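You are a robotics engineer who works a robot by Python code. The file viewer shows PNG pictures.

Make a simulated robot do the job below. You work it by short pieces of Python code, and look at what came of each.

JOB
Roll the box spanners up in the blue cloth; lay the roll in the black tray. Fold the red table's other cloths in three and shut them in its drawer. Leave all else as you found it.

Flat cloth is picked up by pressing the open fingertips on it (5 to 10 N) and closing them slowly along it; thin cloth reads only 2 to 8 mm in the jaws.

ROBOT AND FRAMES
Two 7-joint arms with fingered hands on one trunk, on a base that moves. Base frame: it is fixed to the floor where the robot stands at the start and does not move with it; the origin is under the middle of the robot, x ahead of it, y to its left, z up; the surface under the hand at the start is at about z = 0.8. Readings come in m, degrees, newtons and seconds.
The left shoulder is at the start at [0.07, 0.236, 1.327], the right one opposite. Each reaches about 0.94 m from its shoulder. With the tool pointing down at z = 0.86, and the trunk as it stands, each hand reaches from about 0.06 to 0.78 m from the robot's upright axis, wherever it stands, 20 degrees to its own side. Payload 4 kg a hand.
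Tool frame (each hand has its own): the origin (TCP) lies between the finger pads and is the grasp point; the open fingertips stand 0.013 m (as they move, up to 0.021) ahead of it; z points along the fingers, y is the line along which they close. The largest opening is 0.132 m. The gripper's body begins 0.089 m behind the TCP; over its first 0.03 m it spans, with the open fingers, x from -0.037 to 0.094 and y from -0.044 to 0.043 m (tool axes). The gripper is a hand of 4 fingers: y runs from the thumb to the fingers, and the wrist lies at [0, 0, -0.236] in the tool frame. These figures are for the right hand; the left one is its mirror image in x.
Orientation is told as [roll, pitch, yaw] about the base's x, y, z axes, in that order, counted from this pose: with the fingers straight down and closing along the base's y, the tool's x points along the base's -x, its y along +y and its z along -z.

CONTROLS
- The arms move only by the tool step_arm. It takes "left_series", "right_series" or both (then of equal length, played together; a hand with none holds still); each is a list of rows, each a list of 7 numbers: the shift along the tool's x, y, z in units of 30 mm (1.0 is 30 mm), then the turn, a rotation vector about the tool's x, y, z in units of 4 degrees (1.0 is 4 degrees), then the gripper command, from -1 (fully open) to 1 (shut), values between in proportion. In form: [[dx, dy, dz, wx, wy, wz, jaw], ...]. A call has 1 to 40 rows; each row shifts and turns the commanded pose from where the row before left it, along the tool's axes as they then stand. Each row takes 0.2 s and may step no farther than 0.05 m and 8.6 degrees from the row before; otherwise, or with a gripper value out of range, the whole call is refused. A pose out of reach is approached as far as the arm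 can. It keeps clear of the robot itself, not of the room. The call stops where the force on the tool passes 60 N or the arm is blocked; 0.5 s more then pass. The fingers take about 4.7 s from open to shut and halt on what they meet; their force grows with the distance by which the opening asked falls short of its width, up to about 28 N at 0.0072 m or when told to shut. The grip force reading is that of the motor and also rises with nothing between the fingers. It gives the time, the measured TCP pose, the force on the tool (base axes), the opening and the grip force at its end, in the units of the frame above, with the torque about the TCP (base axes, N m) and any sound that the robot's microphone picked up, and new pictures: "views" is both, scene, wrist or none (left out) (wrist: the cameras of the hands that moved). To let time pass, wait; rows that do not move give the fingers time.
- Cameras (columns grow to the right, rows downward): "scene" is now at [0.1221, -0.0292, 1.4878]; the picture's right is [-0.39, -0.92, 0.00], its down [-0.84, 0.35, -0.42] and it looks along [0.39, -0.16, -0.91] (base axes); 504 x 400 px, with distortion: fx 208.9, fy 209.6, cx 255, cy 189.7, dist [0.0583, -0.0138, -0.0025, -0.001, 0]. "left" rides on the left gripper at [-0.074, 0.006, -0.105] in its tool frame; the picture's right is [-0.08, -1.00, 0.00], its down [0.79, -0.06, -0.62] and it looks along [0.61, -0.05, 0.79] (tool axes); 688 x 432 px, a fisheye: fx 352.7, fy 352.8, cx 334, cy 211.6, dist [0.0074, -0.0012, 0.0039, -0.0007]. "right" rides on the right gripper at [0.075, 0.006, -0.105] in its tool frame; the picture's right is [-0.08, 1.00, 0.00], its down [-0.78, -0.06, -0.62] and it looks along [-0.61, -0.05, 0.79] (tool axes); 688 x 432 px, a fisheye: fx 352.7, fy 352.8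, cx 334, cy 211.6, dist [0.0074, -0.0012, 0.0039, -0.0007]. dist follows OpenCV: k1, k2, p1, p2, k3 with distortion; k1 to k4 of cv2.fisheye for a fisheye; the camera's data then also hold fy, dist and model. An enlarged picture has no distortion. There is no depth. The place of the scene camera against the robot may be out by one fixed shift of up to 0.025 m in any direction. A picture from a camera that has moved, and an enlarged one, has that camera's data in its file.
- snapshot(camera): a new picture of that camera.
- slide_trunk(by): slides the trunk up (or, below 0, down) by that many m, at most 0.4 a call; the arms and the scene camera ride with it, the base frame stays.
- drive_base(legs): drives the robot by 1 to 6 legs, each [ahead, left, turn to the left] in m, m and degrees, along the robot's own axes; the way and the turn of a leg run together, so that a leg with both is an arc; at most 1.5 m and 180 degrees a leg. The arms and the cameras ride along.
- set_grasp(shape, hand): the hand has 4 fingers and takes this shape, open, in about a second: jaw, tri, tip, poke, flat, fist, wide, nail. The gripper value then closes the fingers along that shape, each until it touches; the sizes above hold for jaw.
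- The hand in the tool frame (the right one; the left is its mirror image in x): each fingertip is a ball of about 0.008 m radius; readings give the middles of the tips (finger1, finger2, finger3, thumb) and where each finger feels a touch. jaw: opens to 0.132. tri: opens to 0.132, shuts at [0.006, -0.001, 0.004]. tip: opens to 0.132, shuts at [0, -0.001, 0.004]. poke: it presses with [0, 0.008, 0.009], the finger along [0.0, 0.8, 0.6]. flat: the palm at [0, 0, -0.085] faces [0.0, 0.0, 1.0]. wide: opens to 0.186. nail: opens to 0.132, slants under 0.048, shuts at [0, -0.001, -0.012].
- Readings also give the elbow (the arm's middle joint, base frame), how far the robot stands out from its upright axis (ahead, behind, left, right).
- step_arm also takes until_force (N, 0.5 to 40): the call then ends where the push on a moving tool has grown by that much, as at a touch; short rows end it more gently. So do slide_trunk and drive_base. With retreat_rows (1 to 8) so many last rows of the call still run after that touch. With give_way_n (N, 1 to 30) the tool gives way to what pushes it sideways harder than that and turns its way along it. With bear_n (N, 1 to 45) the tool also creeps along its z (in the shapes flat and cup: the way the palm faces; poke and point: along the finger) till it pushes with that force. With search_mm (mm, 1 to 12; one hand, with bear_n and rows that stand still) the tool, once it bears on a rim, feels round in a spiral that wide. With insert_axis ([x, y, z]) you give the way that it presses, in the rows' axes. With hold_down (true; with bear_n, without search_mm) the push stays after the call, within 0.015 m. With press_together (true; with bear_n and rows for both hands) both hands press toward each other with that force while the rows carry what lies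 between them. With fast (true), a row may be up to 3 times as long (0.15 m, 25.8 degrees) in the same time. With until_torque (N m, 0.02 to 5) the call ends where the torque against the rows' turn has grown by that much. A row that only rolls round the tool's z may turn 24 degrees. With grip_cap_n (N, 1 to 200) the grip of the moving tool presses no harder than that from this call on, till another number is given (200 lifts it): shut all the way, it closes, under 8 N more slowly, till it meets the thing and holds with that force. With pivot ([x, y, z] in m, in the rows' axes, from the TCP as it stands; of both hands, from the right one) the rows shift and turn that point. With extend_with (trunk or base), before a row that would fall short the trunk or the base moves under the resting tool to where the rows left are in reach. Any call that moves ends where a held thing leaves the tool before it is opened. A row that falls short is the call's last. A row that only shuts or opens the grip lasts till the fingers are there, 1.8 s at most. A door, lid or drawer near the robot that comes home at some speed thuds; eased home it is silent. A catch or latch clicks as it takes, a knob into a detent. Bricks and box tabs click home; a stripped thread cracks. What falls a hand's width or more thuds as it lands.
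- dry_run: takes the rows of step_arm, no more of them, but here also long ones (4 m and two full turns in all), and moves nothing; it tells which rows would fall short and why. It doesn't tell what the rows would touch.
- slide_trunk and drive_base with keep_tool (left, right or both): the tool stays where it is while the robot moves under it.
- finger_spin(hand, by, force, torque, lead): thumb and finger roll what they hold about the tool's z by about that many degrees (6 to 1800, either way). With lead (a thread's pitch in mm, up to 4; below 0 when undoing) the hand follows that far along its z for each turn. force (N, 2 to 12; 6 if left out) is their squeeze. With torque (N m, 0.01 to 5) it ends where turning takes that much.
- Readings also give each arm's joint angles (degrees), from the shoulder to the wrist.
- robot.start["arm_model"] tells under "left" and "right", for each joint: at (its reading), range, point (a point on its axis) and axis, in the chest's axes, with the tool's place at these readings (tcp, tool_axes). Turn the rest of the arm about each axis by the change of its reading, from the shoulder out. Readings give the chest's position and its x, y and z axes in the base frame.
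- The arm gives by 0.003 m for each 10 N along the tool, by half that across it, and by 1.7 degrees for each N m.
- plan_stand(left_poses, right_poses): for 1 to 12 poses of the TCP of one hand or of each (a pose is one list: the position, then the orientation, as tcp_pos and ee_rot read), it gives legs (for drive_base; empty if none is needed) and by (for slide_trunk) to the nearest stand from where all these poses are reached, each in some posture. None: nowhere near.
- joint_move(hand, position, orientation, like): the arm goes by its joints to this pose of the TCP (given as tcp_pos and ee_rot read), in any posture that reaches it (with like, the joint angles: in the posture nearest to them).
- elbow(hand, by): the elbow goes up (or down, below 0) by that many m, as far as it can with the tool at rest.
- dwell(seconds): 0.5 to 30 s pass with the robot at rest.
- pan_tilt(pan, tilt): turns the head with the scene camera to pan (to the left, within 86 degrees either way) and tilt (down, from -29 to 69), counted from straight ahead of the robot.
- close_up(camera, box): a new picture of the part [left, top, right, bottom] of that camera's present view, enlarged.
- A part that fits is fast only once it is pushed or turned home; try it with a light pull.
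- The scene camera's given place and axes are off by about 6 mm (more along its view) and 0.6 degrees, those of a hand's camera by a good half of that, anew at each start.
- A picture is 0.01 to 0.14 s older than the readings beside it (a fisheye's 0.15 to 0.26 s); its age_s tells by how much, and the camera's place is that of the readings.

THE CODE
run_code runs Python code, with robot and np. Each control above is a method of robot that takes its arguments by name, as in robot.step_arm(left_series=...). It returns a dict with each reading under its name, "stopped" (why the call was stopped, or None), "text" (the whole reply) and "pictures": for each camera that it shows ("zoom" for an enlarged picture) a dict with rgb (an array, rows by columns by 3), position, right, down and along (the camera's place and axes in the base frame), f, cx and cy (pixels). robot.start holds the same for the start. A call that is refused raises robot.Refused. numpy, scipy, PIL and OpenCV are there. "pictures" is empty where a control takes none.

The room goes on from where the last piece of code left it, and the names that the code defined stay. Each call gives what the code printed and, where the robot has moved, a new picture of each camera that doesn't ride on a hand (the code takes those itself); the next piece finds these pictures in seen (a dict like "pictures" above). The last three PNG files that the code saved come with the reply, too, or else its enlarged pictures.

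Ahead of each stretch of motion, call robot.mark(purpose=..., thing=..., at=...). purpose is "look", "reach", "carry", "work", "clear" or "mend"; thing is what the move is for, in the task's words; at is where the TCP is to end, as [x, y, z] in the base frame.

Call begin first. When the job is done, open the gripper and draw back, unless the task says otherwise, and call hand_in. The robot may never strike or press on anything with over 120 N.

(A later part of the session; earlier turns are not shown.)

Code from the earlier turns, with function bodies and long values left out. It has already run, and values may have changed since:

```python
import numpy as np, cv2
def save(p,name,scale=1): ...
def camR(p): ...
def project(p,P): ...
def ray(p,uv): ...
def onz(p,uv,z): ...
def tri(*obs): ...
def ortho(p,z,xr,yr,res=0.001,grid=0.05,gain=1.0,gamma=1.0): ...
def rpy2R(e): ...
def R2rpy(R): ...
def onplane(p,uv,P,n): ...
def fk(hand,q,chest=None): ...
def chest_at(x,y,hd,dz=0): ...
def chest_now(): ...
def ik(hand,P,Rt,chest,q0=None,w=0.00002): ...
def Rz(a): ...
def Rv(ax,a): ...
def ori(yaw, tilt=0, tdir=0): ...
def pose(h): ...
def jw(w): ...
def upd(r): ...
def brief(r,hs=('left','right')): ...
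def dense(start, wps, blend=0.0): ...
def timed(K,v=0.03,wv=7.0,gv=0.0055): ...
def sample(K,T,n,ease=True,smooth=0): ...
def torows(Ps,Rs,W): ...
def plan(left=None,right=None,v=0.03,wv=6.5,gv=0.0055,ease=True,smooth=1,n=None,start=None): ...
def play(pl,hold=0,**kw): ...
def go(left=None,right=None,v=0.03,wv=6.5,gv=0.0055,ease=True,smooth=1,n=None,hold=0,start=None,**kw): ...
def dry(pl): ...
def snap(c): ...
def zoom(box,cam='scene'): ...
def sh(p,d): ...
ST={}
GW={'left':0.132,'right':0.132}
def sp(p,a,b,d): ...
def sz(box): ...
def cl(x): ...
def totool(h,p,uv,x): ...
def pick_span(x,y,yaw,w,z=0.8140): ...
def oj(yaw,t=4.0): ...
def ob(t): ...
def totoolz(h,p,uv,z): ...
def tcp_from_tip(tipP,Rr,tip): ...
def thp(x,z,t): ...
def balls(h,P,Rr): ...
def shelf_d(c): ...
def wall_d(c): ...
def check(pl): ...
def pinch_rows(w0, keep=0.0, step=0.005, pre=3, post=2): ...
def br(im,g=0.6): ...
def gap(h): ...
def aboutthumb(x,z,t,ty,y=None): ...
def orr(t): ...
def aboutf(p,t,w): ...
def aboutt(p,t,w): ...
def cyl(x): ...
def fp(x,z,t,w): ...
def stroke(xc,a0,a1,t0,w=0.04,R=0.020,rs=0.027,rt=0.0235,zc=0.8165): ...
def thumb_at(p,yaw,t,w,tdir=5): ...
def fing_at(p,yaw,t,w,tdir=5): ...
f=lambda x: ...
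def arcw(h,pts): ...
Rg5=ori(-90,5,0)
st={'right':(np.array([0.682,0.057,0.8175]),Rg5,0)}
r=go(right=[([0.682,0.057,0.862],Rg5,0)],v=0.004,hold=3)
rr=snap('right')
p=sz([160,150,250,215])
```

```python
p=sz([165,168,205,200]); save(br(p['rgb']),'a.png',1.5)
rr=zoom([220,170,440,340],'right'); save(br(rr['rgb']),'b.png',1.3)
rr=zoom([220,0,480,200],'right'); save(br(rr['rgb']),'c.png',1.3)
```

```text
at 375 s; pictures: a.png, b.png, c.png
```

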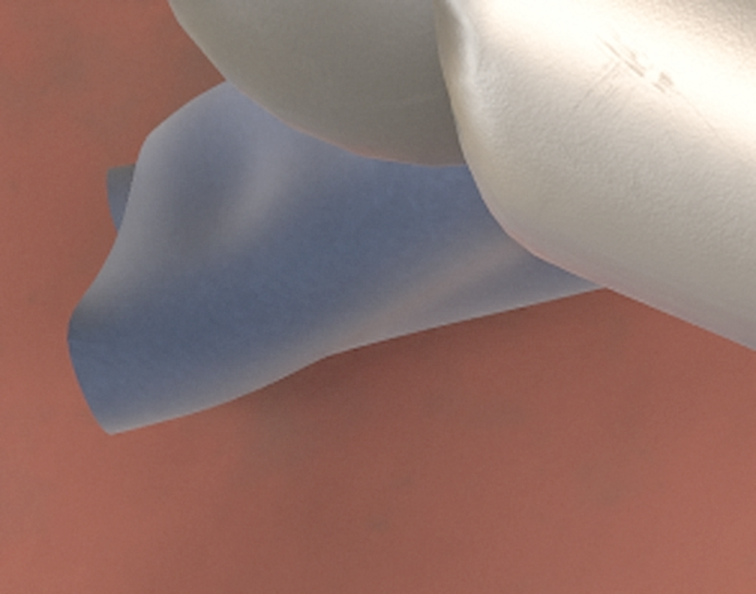

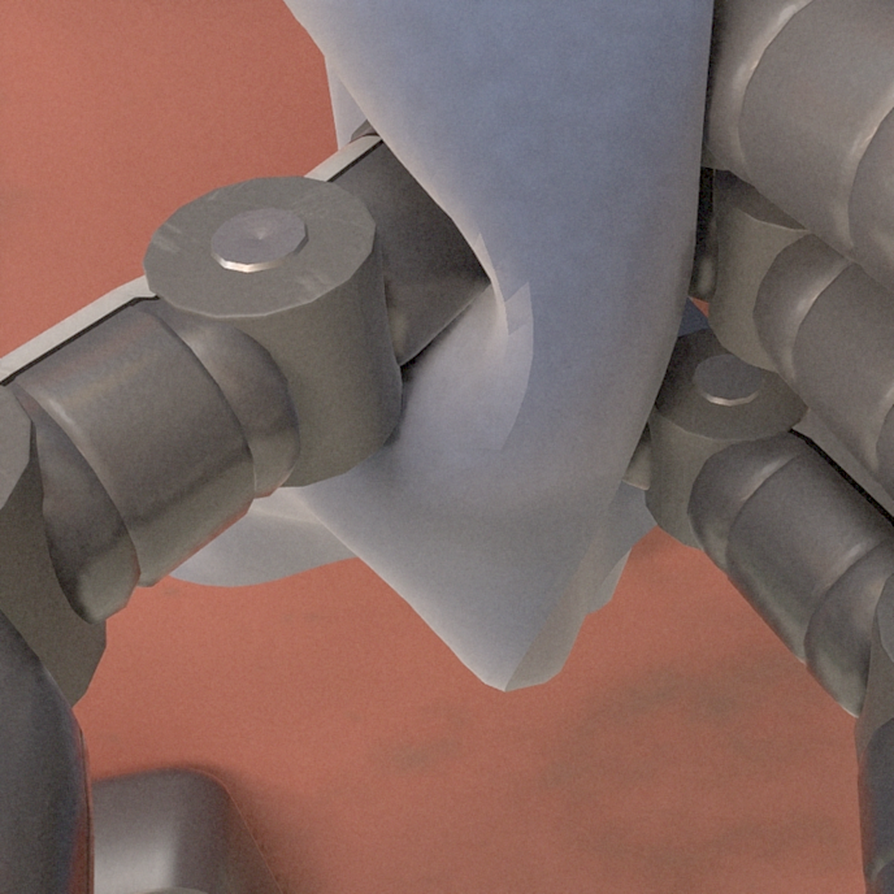

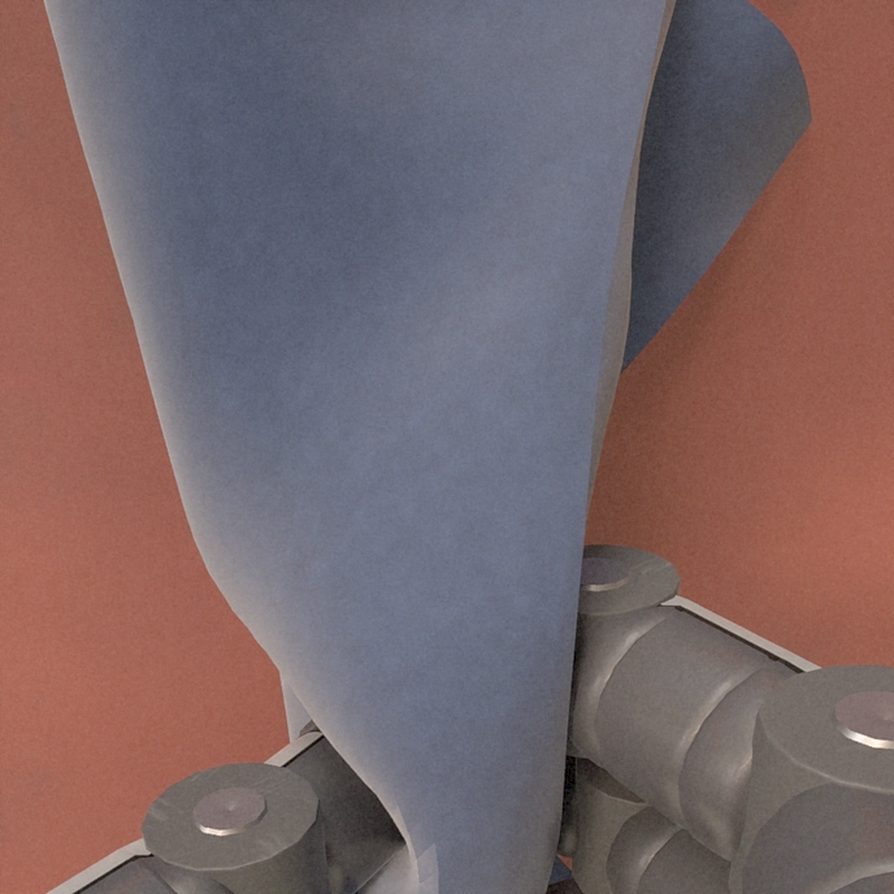

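```python
r=go(right=[([0.680,0.052,0.885],Rg5,0)],v=0.004,hold=3); brief(r,['right']); print(ST['right_fingertips'],ST['right_ft_torque'])
rr=snap('right'); save(br(rr['rgb']),'b.png',1.3)
p=sz([160,150,250,215]); save(br(p['rgb']),'a.png',1.5)
```

```text
t 377.5 stopped: None
right p [0.68, 0.0515, 0.8849] rot [5.0, 0.2, -90.5] F [0.6, -0.4, -3.1] w 0.0 gf 15.6 elb [0.4089, -0.169, 1.0331] q [28.1, -2.5, -44.3, 86.0, 44.6, -110.1, 5.3]
  | left_mean force: [-1.09, -0.62, -0.98]
  | right_mean force: [0.41, -0.32, -3.09]
  | right joints allow a turn about the tool's z of: [180.0, -120.0]
[[0.022, 0.0016, 0.0032], [-0.0002, 0.0129, 0.0067], [-0.0232, 0.0042, 0.0041], [0.0002, -0.0046, 0.0003]] [0.08, 0.09, 0.02]
at 378 s; pictures: scene, b.png, a.png
```

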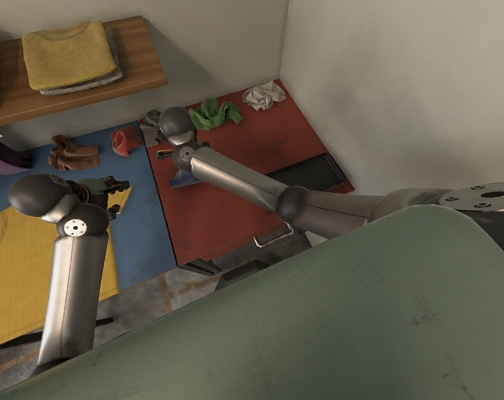

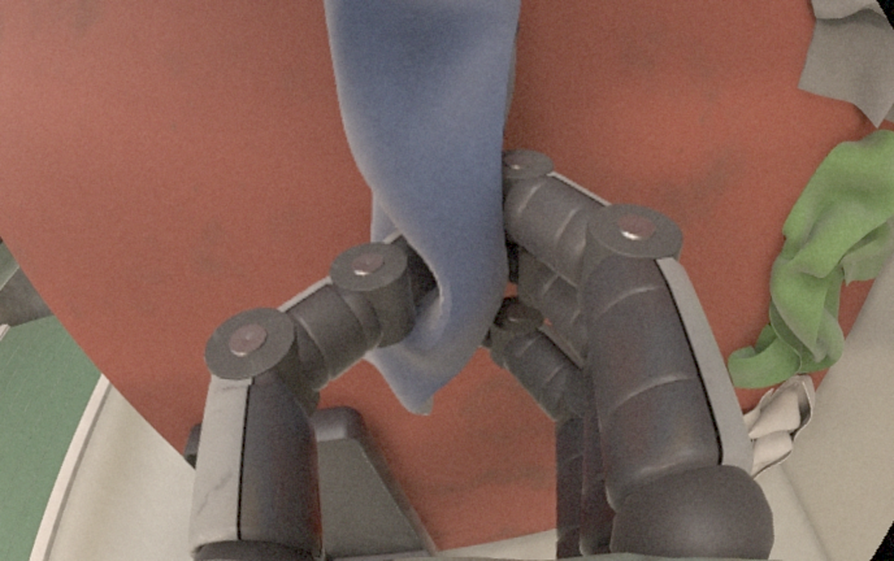

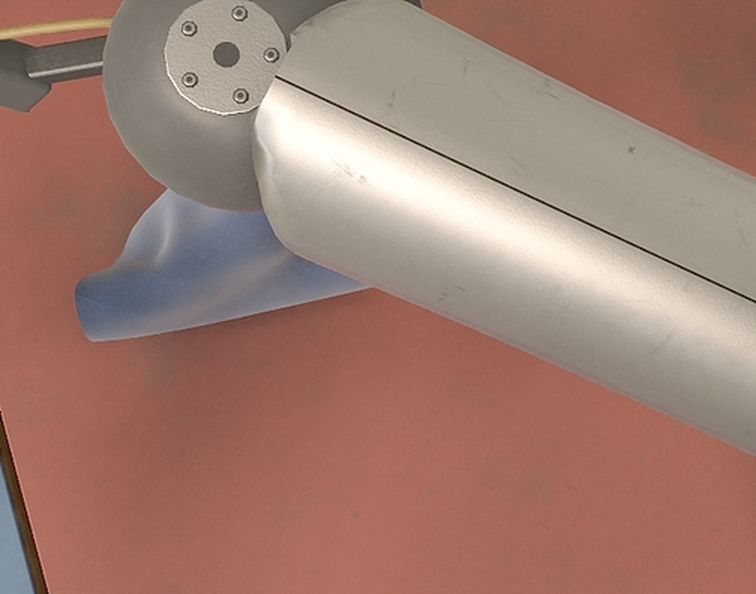

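```python
robot.mark(purpose='carry',thing='roll',at=[0.578,-0.279,0.90])
pl=plan(right=[([0.672,0.02,0.915],ori(-89,10,0),0),([0.61,-0.15,0.92],ori(-87,12,3),0),([0.578,-0.272,0.915],ori(-85,11,5),0),([0.577,-0.279,0.90],ori(-85,9,5),0)],v=0.018,smooth=2)
c=check(pl); print(dry(pl)[:80]); assert min(c)>0.002
r=play(pl,hold=1); brief(r,['right']); print(ST['right_fingertips'],ST['right_ft_torque'])
rr=snap('right'); save(br(rr['rgb']),'b.png',1.3)
p=sz([235,140,355,220]); save(br(p['rgb']),'a.png',1.8)
```

```text
rows 23 clear: shelf 0.097 wall 0.130 hands 0.094
every row is in reach
right fingertips at the last pose, as now bent (base frame
t 383.8 stopped: None
right p [0.5777, -0.2789, 0.8994] rot [9.1, -0.1, -84.9] F [0.1, 0.1, 0.3] w 0.0 gf 16.3 elb [0.2351, -0.351, 1.0028] q [-6.6, 22.4, -7.2, 126.0, 50.7, -115.0, -34.3]
  | right joints allow a turn about the tool's z of: [200.0, -150.0]
[[0.0226, 0.0006, 0.0019], [-0.0002, 0.0129, 0.0067], [-0.0225, 0.0031, 0.0029], [-0.0001, -0.0047, 0.0011]] [0.01, 0.01, 0.01]
at 384 s; pictures: scene, b.png, a.png
```

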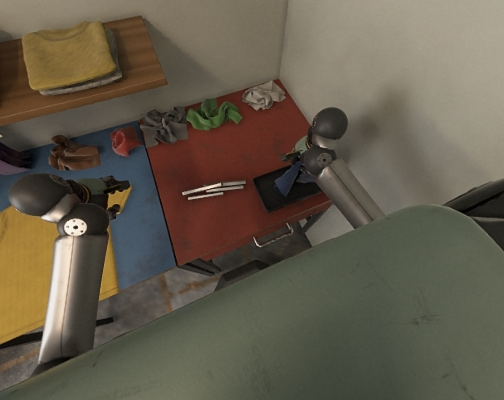

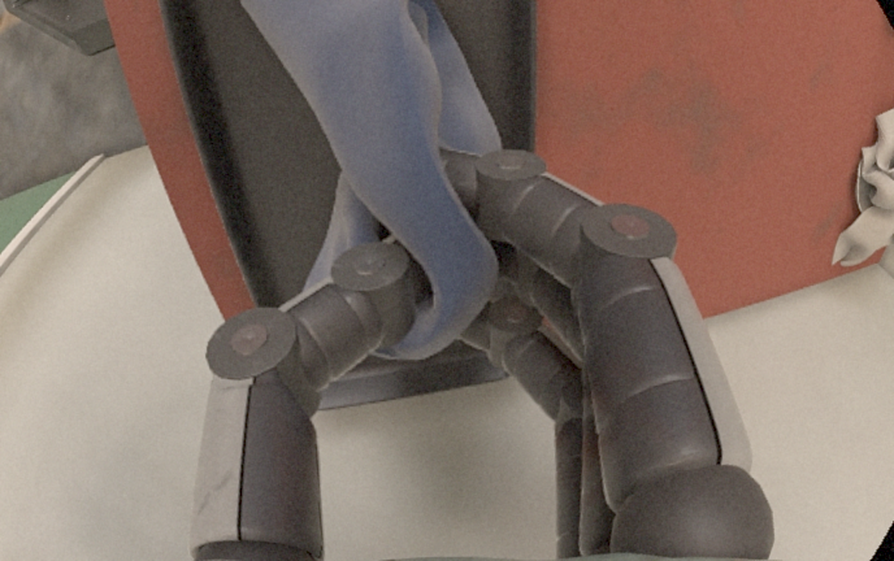

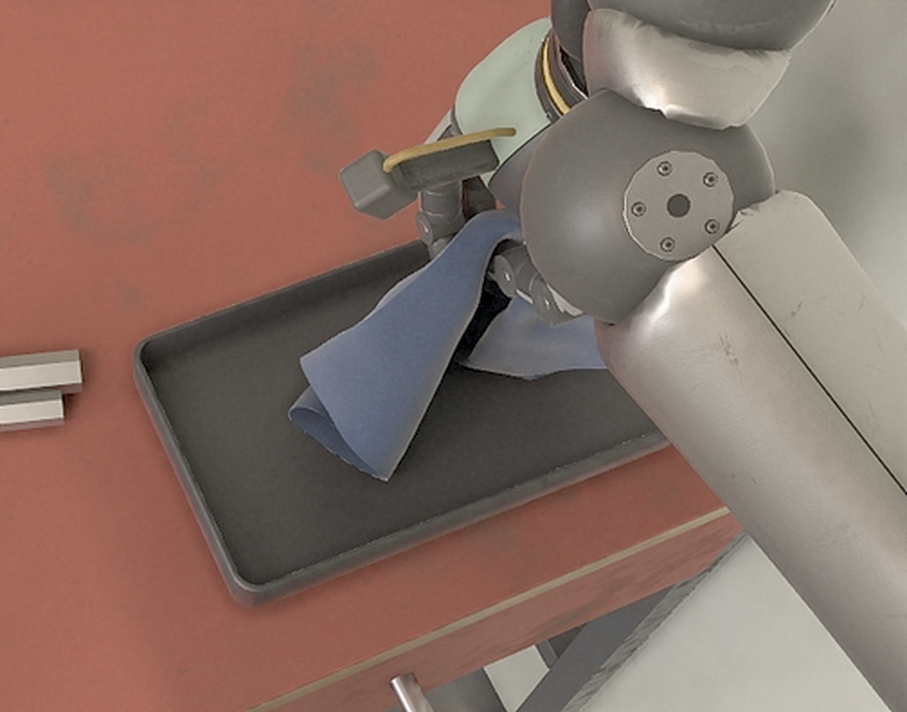

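```python
p=sz([172,165,256,215]); save(br(p['rgb']),'a.png',1.8)
pp=sz([135,70,360,270])
o=ortho(pp,0.808,(0.42,1.1),(-0.48,0.3),0.0008,0.05,gamma=0.7); save(o,'b.png')
q=sz([262,150,322,205]); save(br(q['rgb']),'c.png',1.8)
```

```text
at 384 s; pictures: a.png, b.png, c.png
```

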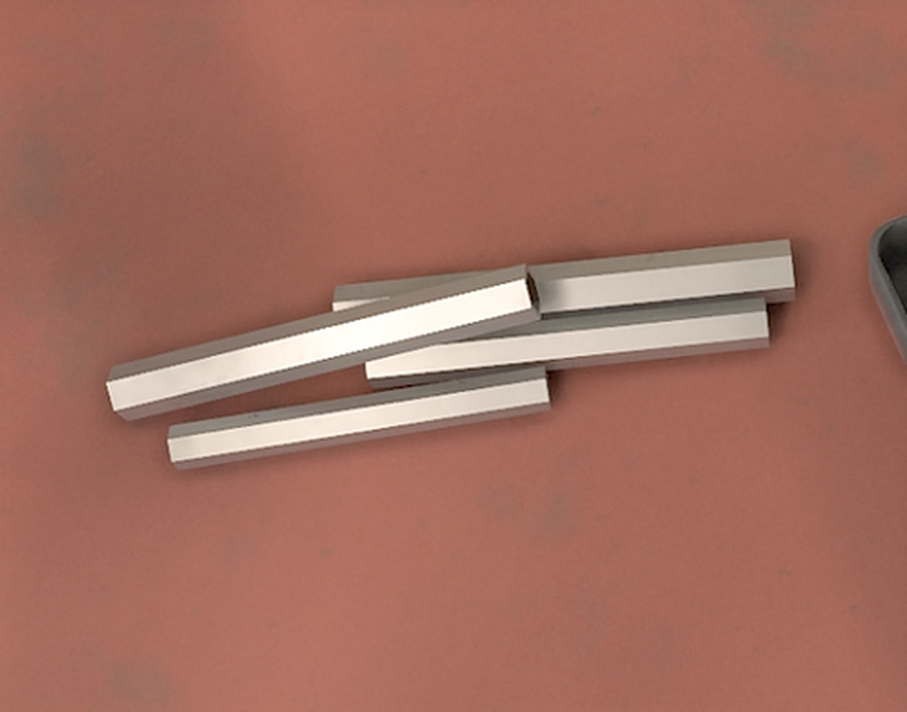

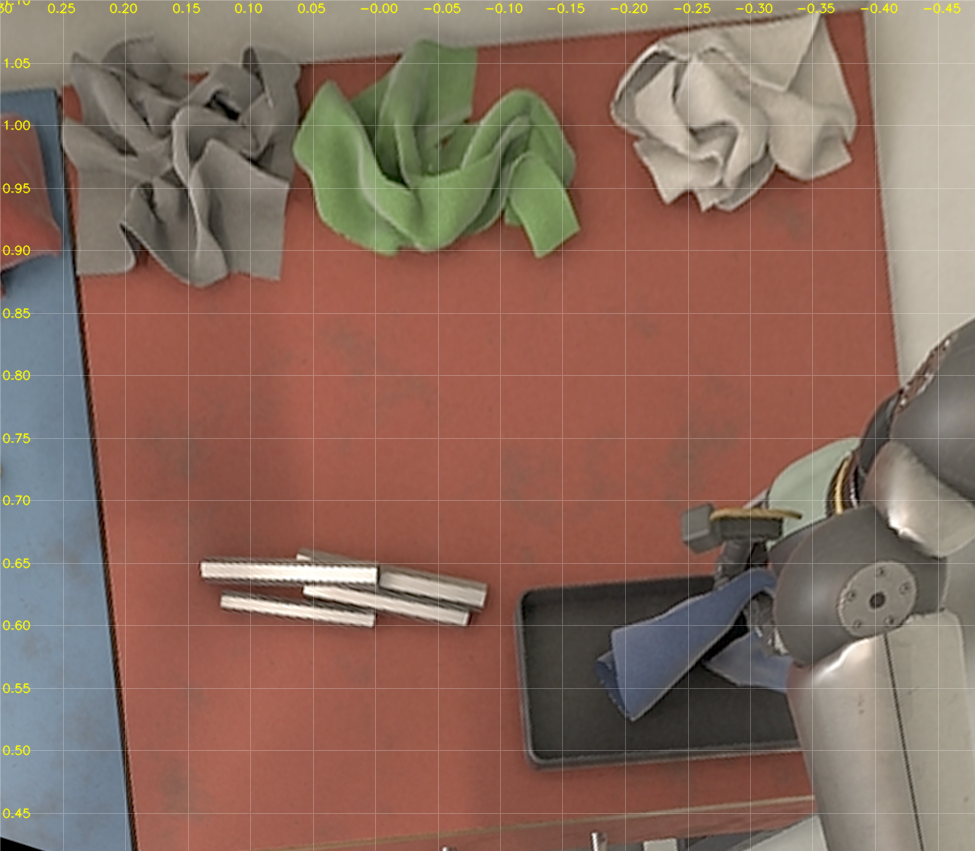

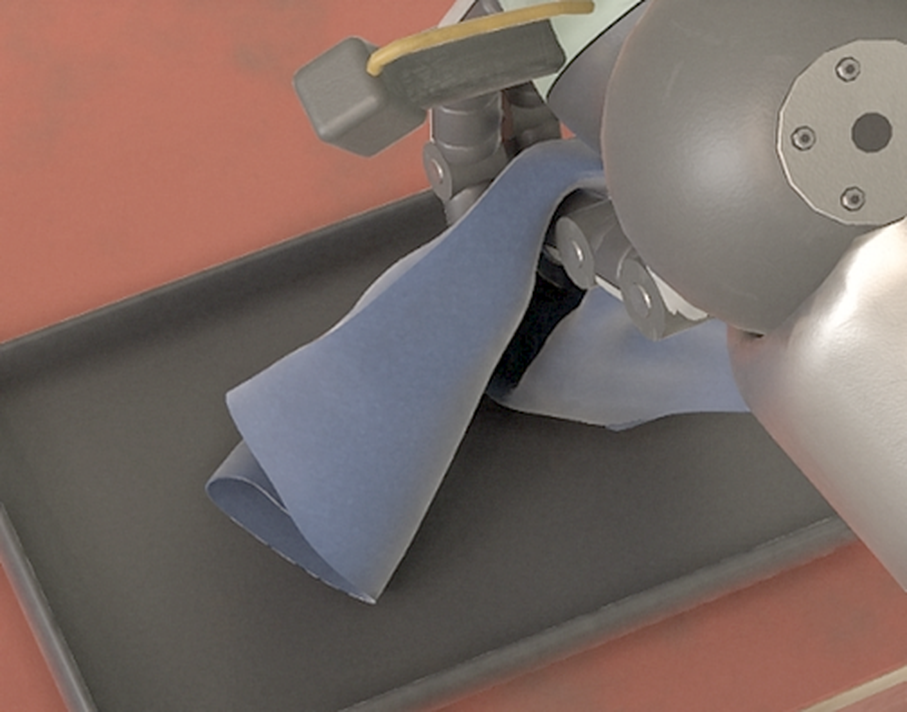

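```python
def fing(p,R_,w): return (np.array(p,float)-R_@np.array([0,w/2+0.007,0.005]),R_,w)
Rp=ori(-187)
a0=fing([0.648,0.175,0.835],Rp,0.09); a1=fing([0.6465,0.160,0.8105],Rp,0.09); a2=fing([0.637,0.072,0.8105],Rp,0.09)
pl=plan(left=[([0.645,0.255,0.885],ori(-150,8,0),0.066),a0,a1],v=0.025)
c=check(pl); print(dry(pl)[:60]); assert min(c)>0.002
robot.mark(purpose='mend',thing='box spanners',at=a2[0].tolist())
r=play(pl); brief(r,['left'])
L=snap('left'); save(ortho(L,0.808,(0.56,0.72),(0.0,0.24),0.0003,0.02,gamma=0.7),'a.png')
save(br(L['rgb']),'b.png')
print(pose('left')[0]+(pose('left')[1]@np.array(ST['left_fingertips']).T).T)
```

```text
rows 19 clear: shelf 0.091 wall 0.339 hands 0.364
every row is in reach
left fingertips at the last pose, as n
t 388.9 stopped: None
left p [0.6529, 0.2122, 0.8156] rot [0.0, 0.0, 173.2] F [0.1, 0.0, -0.9] w 0.0889 gf 0.1 elb [0.3, 0.252, 0.997] q [13.7, 0.5, -15.0, 90.8, 16.3, -104.4, -103.3]
  | left joints allow a turn about the tool's z of: [100.0, -320.0]
[[0.6238 0.163  0.809 ]
 [0.6469 0.1604 0.8095]
 [0.6698 0.1587 0.8096]
 [0.6593 0.267  0.8114]]
at 389 s; pictures: scene, a.png, b.png
```

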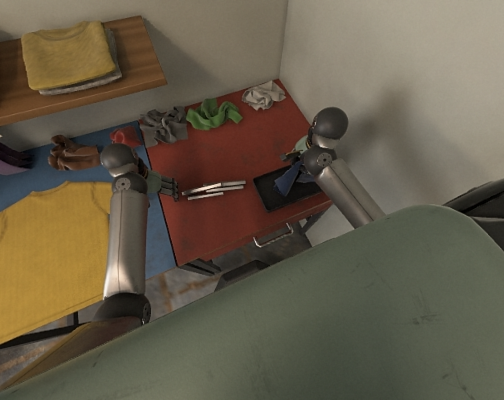

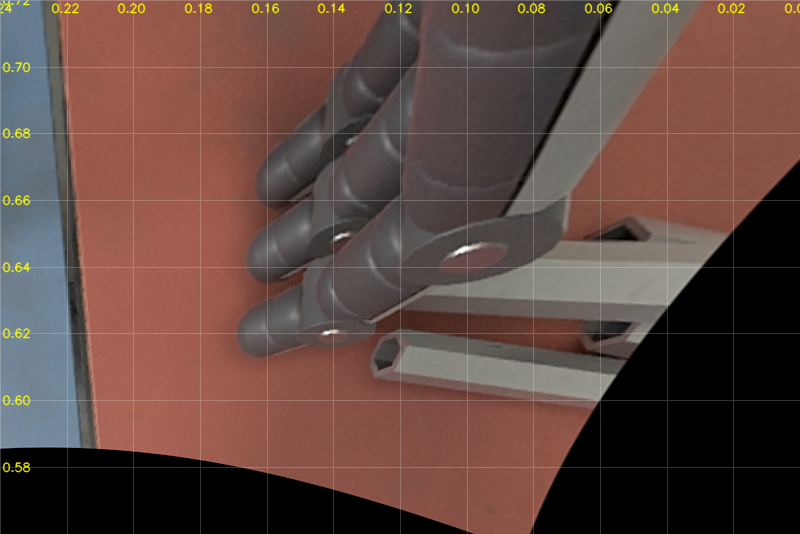

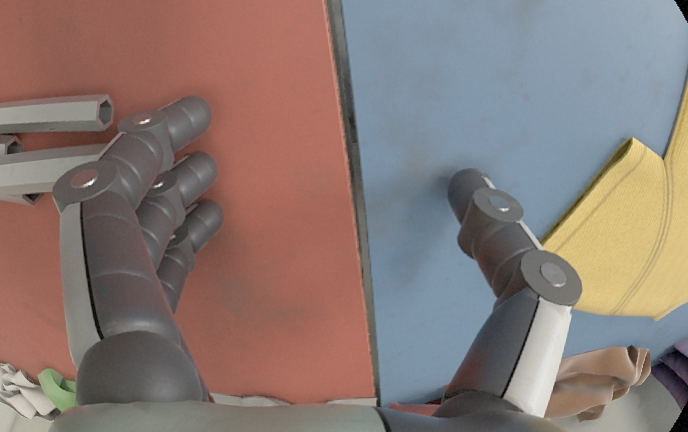

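```python
a2=fing([0.6365,0.083,0.811],Rp,0.09)
r=go(left=[a2],v=0.006,until_force=8); brief(r,['left'])
L=snap('left'); save(br(L['rgb']),'b.png')
p=sz([172,165,256,215]); save(br(p['rgb']),'a.png',1.8)
```

```text
t 392.8 stopped: None
left p [0.6431, 0.1342, 0.8155] rot [0.1, -0.1, 173.2] F [-0.1, 0.3, -0.5] w 0.09 gf 0.0 elb [0.3021, 0.2319, 0.9981] q [14.1, -1.9, -24.5, 90.2, 17.1, -104.3, -94.3]
  | left_touch: [[-0.0231, 0.0597, 0.0084], -, -, -]
  | left joints allow a turn about the tool's z of: [100.0, -310.0]
at 393 s; pictures: scene, b.png, a.png
```

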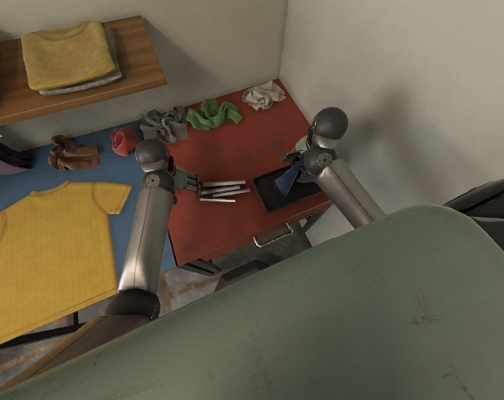

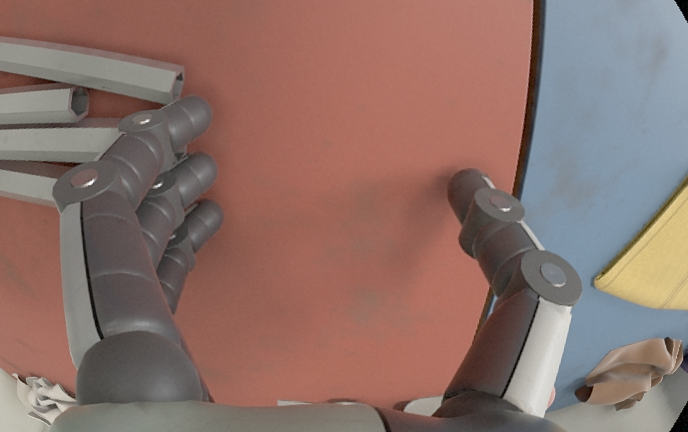

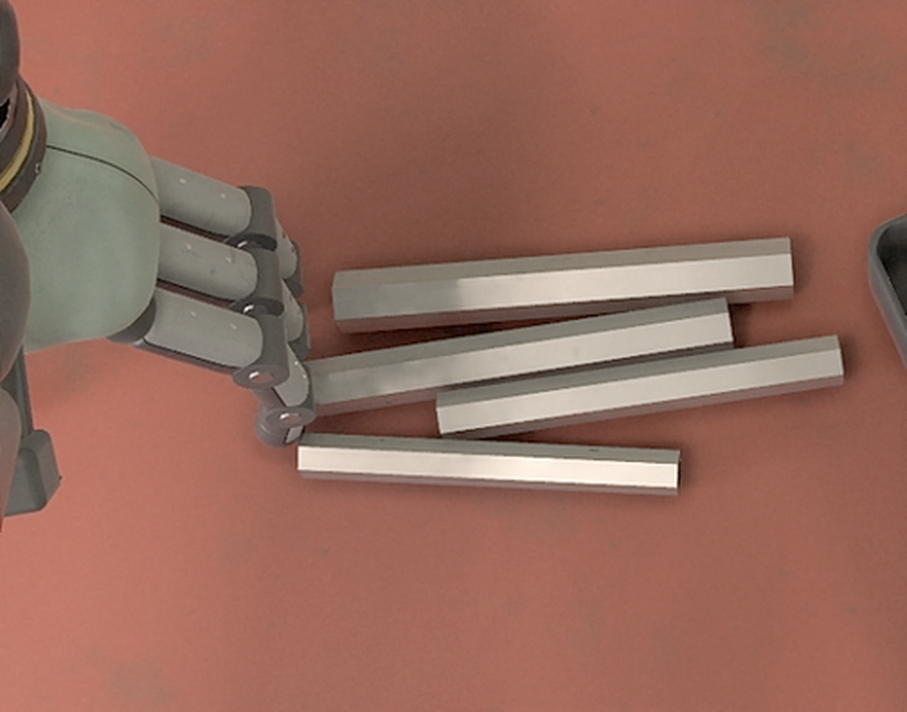

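```python
for nm,a,b,z in [('19',(338,301),(793,270),0.8095),('16.5',(312,388),(730,324),0.808),('14.5',(440,417),(841,360),0.807),('12.5',(298,456),(680,472),0.806)]:
    A=onz(p,np.array(a)/1.8,z); B=onz(p,np.array(b)/1.8,z); print(nm,f(A),f(B),'c',f((A+B)/2),'L',round(np.linalg.norm(A-B),3),'ang',round(np.degrees(np.arctan2(-(A-B)[0],(A-B)[1])),1))
```

```text
19 [0.6549, 0.0594, 0.8095] [0.6201, -0.0879, 0.8095] c [0.6375, -0.0142, 0.8095] L 0.151 ang -13.3
16.5 [0.627, 0.0741, 0.808] [0.608, -0.0624, 0.808] c [0.6175, 0.0059, 0.808] L 0.138 ang -7.9
14.5 [0.6047, 0.0366, 0.807] [0.5847, -0.0937, 0.807] c [0.5947, -0.0285, 0.807] L 0.132 ang -8.7
12.5 [0.6057, 0.0835, 0.806] [0.5628, -0.0327, 0.806] c [0.5843, 0.0254, 0.806] L 0.124 ang -20.2
at 393 s; pictures: none, as the robot has not moved
```

```python
def thumb(p,R_,w): return (np.array(p,float)-R_@np.array([0,-(w/2+0.0095),0.004]),R_,w)
PL,RL=pose('left')
Rc=ori(-103)
w=0.108
pl=plan(left=[(PL+[0.002,0.012,0.012],RL,0.092),([0.66,0.135,0.842],ori(-150),0.10),thumb([0.613,0.108,0.825],Rc,w),thumb([0.611,0.101,0.8105],Rc,w)],v=0.02)
c=check(pl); print(dry(pl)[:60]); assert min(c)>0.002
robot.mark(purpose='mend',thing='box spanners',at=[0.617,-0.008,0.815])
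r=play(pl); brief(r,['left'])
pl=plan(left=[thumb([0.599,0.068,0.8105],Rc,w),thumb([0.596,0.073,0.8105],Rc,w),thumb([0.578,0.070,0.8105],Rc,w),thumb([0.552,0.008,0.8105],Rc,w)],v=0.008,smooth=0)
r=play(pl,until_force=8); brief(r,['left'])
L=snap('left'); save(br(L['rgb']),'b.png')
save(ortho(L,0.808,(0.50,0.72),(-0.12,0.12),0.0003,0.02,gamma=0.7),'c.png')
p=sz([172,165,266,225]); save(br(p['rgb']),'a.png',1.6)
```

```text
rows 17 clear: shelf 0.086 wall 0.331 hands 0.211
every row is in reach
left fingertips at the last pose, as n
t 396.7 stopped: None
left p [0.6724, 0.0862, 0.8141] rot [-0.1, 0.3, -103.6] F [0.1, 0.1, -0.8] w 0.1073 gf 0.1 elb [0.3571, 0.209, 1.024] q [24.5, -5.6, -37.3, 75.4, 50.6, -103.1, -32.2]
  | left joints allow a turn about the tool's z of: [120.0, -230.0]
t 402.7 stopped: None
left p [0.6153, -0.007, 0.8145] rot [0.4, -0.3, -102.7] F [-0.1, 0.2, -0.7] w 0.1073 gf 0.1 elb [0.3601, 0.182, 1.0309] q [26.3, -9.0, -56.3, 73.5, 73.4, -107.6, -35.3]
  | left joints allow a turn about the tool's z of: [0.0, -210.0]
at 403 s; pictures: scene, b.png, c.png, a.png
```

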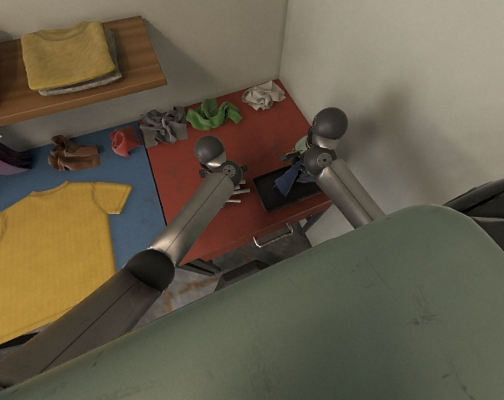

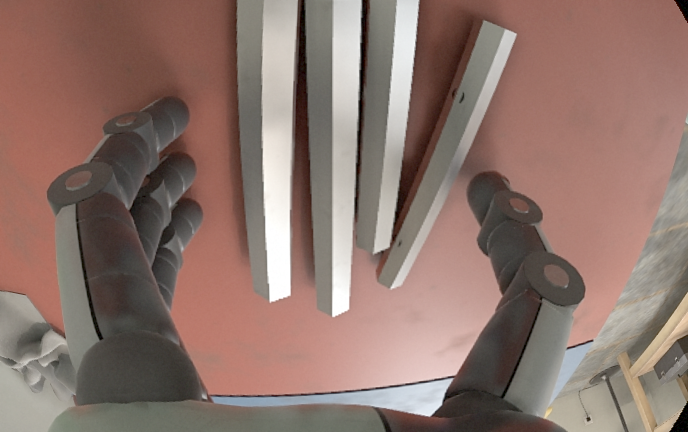

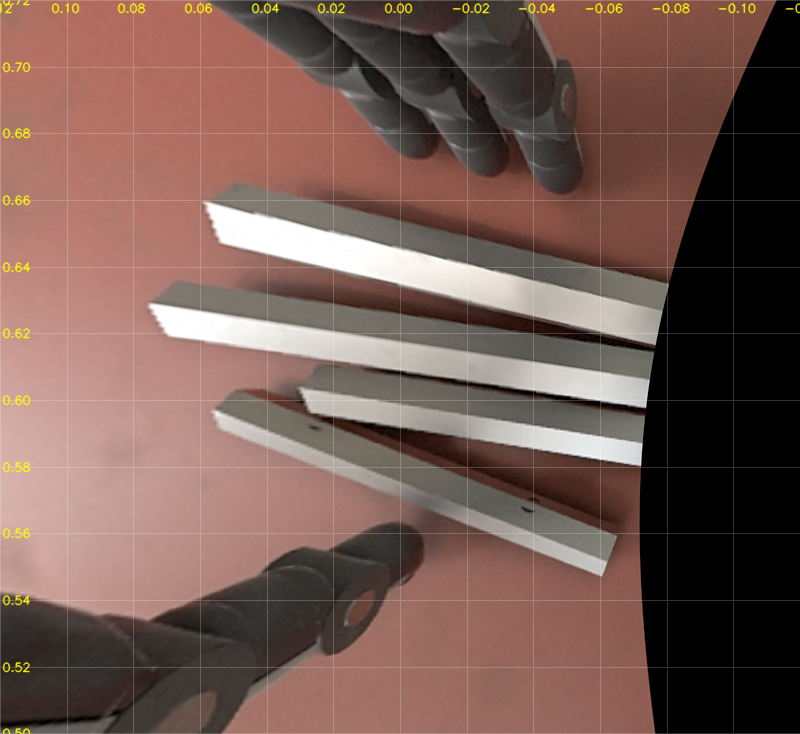

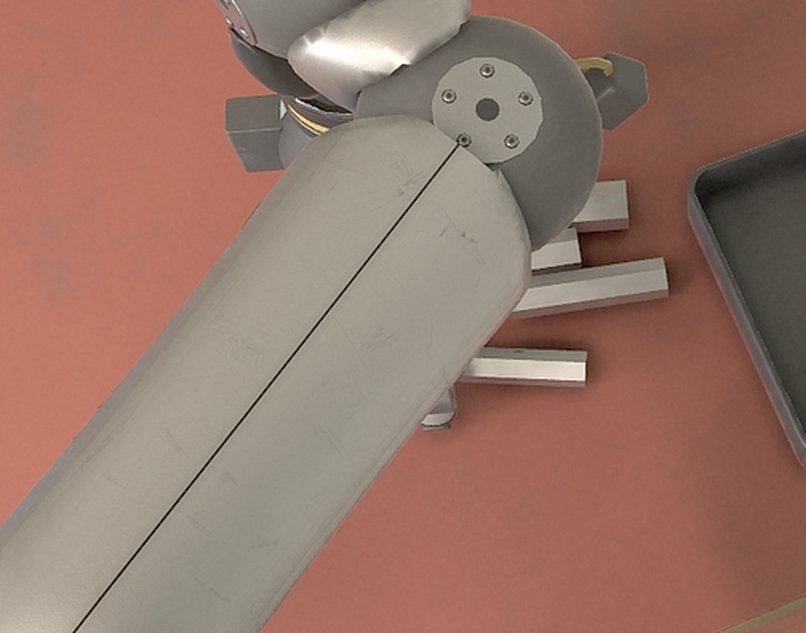

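```python
r=go(left=[([0.612,-0.008,0.8145],ori(-100),0.058)],gv=0.004,ease=False,hold=1,grip_cap_n=10); brief(r,['left']); print(ST['left_fingertips'])
L=snap('left'); save(br(L['rgb']),'b.png')
pl=plan(left=[([0.492,0.052,0.8148],ori(-87),0.058)],v=0.008); print(dry(pl)[:200])
```

```text
t 406.5 stopped: None
left p [0.612, -0.0072, 0.8146] rot [-0.1, 0.0, -100.1] F [1.6, 0.5, -0.1] w 0.0605 gf 5.5 elb [0.354, 0.185, 1.027] q [25.0, -8.4, -55.3, 75.6, 67.2, -107.2, -27.3]
  | left_touch: [[-0.0228, 0.031, 0.0077], [-0.0001, 0.0309, 0.0082], [0.0228, 0.0302, 0.0081], [-0.0003, -0.0337, 0.0074]]
  | left joints allow a turn about the tool's z of: [0.0, -210.0]
[[-0.0233, 0.0367, 0.0052], [-0.0006, 0.0367, 0.0048], [0.023, 0.0374, 0.0045], [0.0003, -0.0409, 0.0033]]
every row is in reach
left fingertips at the last pose, as now bent (base frame): [[0.53, 0.031, 0.81], [0.528, 0.054, 0.81], [0.528, 0.077, 0.81], [0.451, 0.049, 0.812]]
at 407 s; pictures: scene, b.png
```

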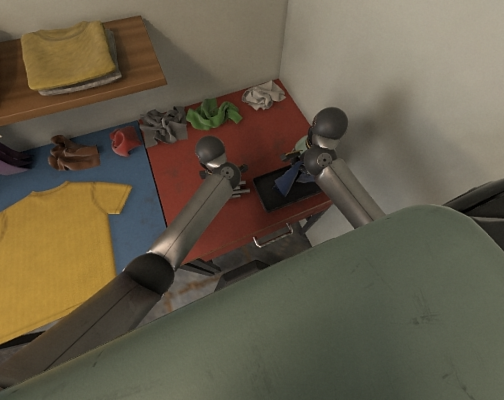

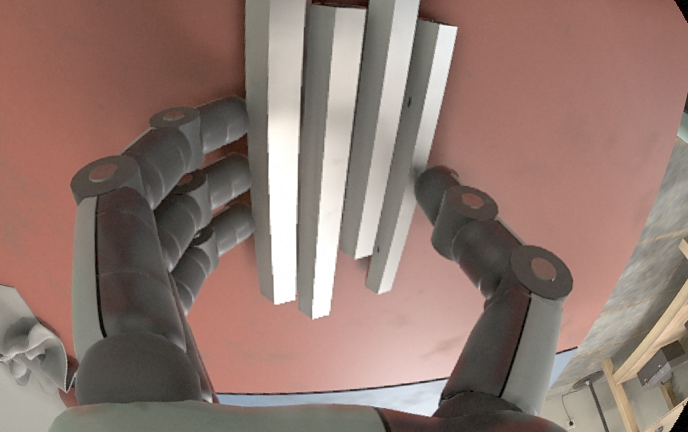

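```python
robot.mark(purpose='mend',thing='box spanners',at=[0.492,0.052,0.8148])
r=play(pl); brief(r,['left']); print(ST['left_fingertips'])
L=snap('left'); save(br(L['rgb']),'b.png')
p=sz([172,175,266,260]); save(br(p['rgb']),'a.png',1.6)
q=sz([262,150,322,205]); save(br(q['rgb']),'c.png',1.5)
```

```text
t 410.7 stopped: None
left p [0.4918, 0.0513, 0.8158] rot [0.3, 0.2, -86.9] F [2.7, -1.4, 4.2] w 0.0583 gf 0.0 elb [0.293, 0.307, 0.9999] q [16.6, 13.1, -68.3, 107.1, 61.9, -112.6, 5.4]
  | left_touch: [[-0.023, 0.0314, 0.0071], [0.0003, 0.0327, 0.0069], [0.0226, 0.0309, 0.0067], [-0.0001, -0.0316, 0.0065]]
  | left joints allow a turn about the tool's z of: [220.0, -170.0]
[[-0.0233, 0.0367, 0.0052], [-0.0006, 0.0367, 0.0048], [0.0229, 0.0367, 0.0053], [0.0004, -0.0392, 0.0029]]
at 411 s; pictures: scene, b.png, a.png, c.png
```

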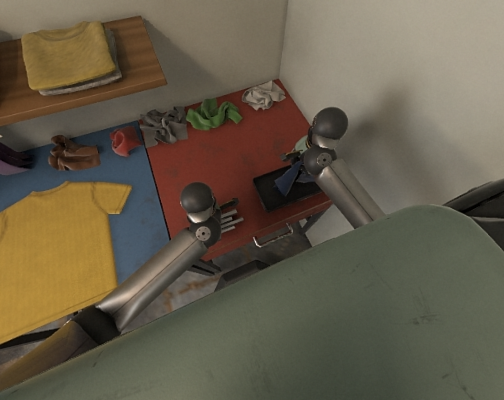

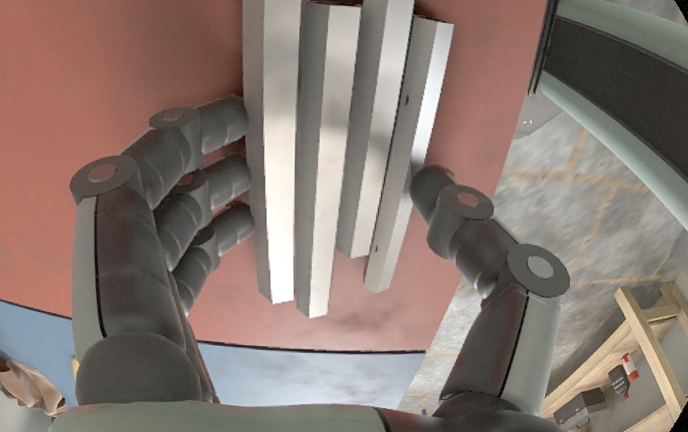

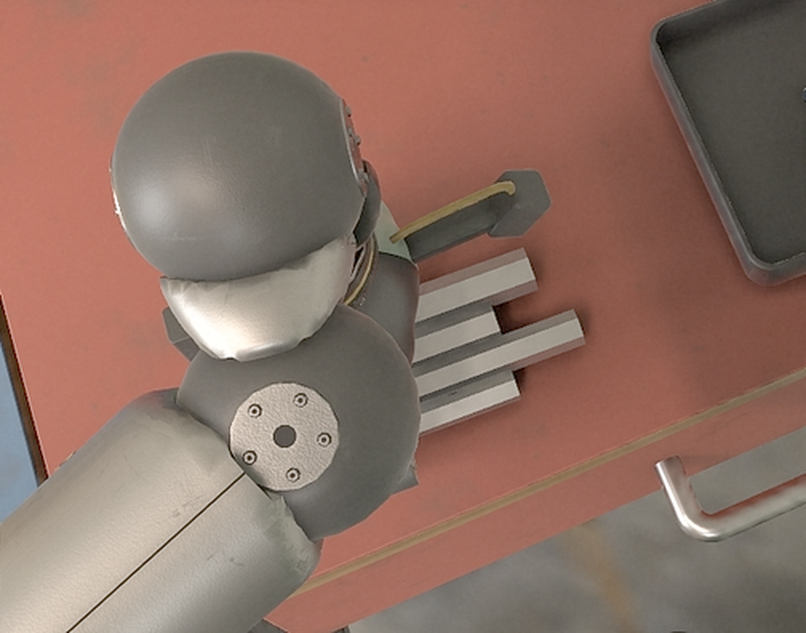

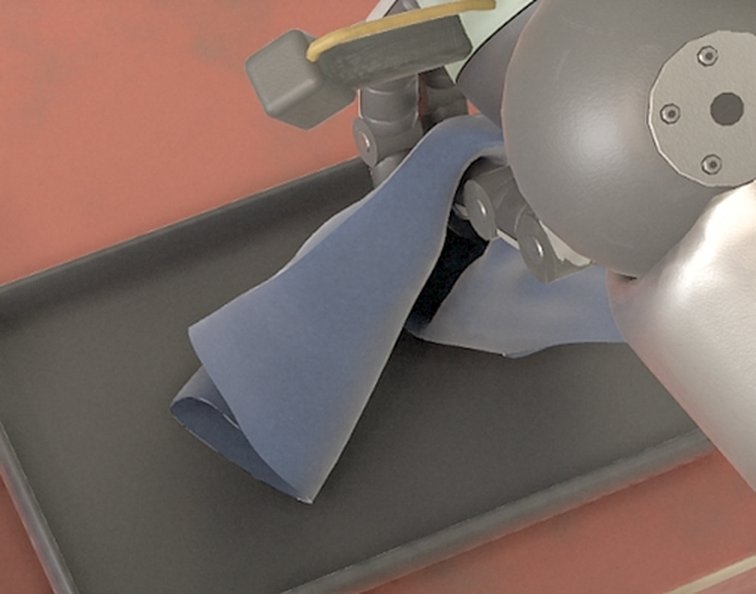

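```python
robot.mark(purpose='clear',thing='box spanners',at=[0.492,0.052,0.845])
Rc=ori(-87)
r=go(left=[([0.492,0.052,0.8155],Rc,0.074),([0.492,0.054,0.845],Rc,0.080)],v=0.008,gv=0.005,ease=False,grip_cap_n=16); brief(r,['left'])
pl=plan(left=[([0.53,0.13,0.87],ori(-115,5,0),0.06),([0.62,0.24,0.885],ori(-160,5,0),0.04),([0.67,0.25,0.885],ori(-180,3,0),0.032)],
        right=[([0.59,-0.27,0.935],ori(-85,14,5),0),([0.64,-0.12,0.935],ori(-86,12,5),0),([0.665,0.02,0.92],ori(-88,9,3),0),([0.668,0.035,0.895],ori(-88,6,3),0)],v=0.025,smooth=2)
c=check(pl); print(dry(pl)[:160]); assert min(c)>0.002
robot.mark(purpose='mend',thing='blue cloth',at=[0.668,0.035,0.895])
r=play(pl); brief(r)
L=snap('left'); R_=snap('right'); save(np.hstack([br(L['rgb']),br(R_['rgb'])]),'b.png',1)
p=sz([160,140,266,240]); save(br(p['rgb']),'a.png',1.6)
```

```text
t 413.5 stopped: None
left p [0.4913, 0.0548, 0.8441] rot [-0.1, 0.0, -87.0] F [0.0, 0.2, -0.9] w 0.0781 gf 0.1 elb [0.2789, 0.3079, 0.9959] q [13.7, 13.2, -61.7, 112.6, 47.6, -115.1, 14.1]
  | left joints allow a turn about the tool's z of: [220.0, -160.0]
rows 17 clear: shelf 0.080 wall 0.129 hands 0.072
every row is in reach
left fingertips at the last pose, as now bent (base frame): [[0.648, 0.202, 0.878], [0.671, 0.201, 0.88], [0.694, 0.201, 0.881], [0.671, 0
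t 418.1 stopped: None
left p [0.6705, 0.249, 0.884] rot [-0.1, 2.8, 180.0] F [-0.1, 0.3, -0.8] w 0.0335 gf 0.0 elb [0.3199, 0.2781, 1.006] q [17.7, 4.4, -14.2, 97.4, 21.2, -112.1, -102.3]
right p [0.6679, 0.0355, 0.8949] rot [6.1, -0.1, -88.0] F [0.4, 0.0, 0.6] w 0.0 gf 16.0 elb [0.3871, -0.184, 1.018] q [23.4, -0.7, -39.8, 94.2, 29.7, -110.7, 13.7]
  | left joints allow a turn about the tool's z of: [90.0, -290.0]
  | right joints allow a turn about the tool's z of: [170.0, -100.0]
at 418 s; pictures: scene, b.png, a.png
```

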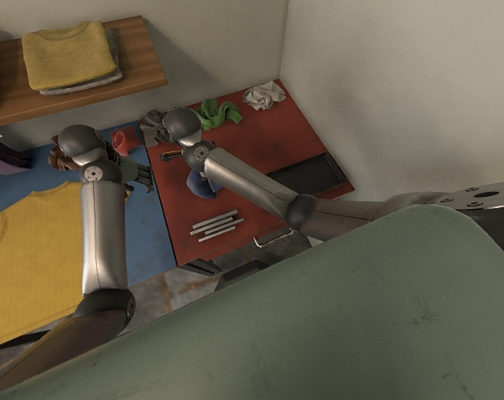

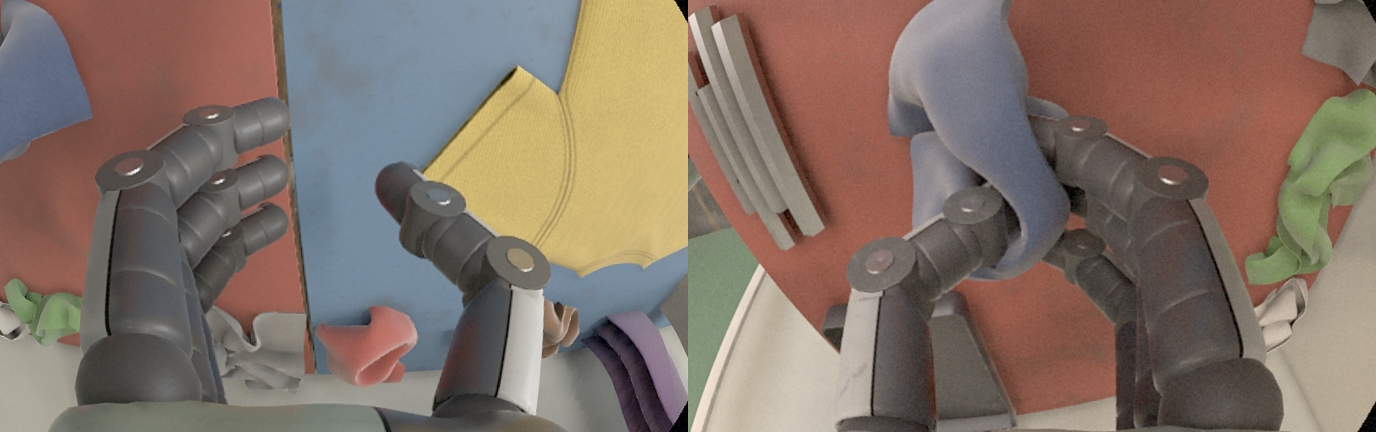

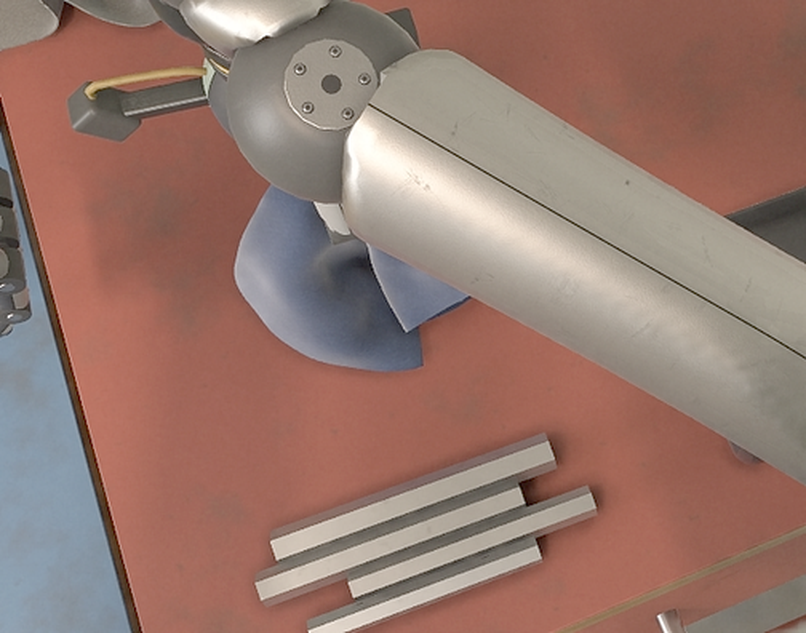

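```python
l=zoom([0,0,180,180],'left'); save(br(l['rgb']),'a.png',1.2)
rr=zoom([180,0,420,240],'right'); save(br(rr['rgb']),'b.png',1.2)
q=sz([182,160,226,205]); save(br(q['rgb']),'c.png',1.6)
for z in (0.801,0.82,0.84,0.86): print(z,f(onz(L,(92,117),z)))
```

```text
0.801 [0.6802, 0.0881, 0.801]
0.82 [0.671, 0.104, 0.82]
0.84 [0.6613, 0.1207, 0.84]
0.86 [0.6516, 0.1375, 0.86]
at 418 s; pictures: a.png, b.png, c.png
```

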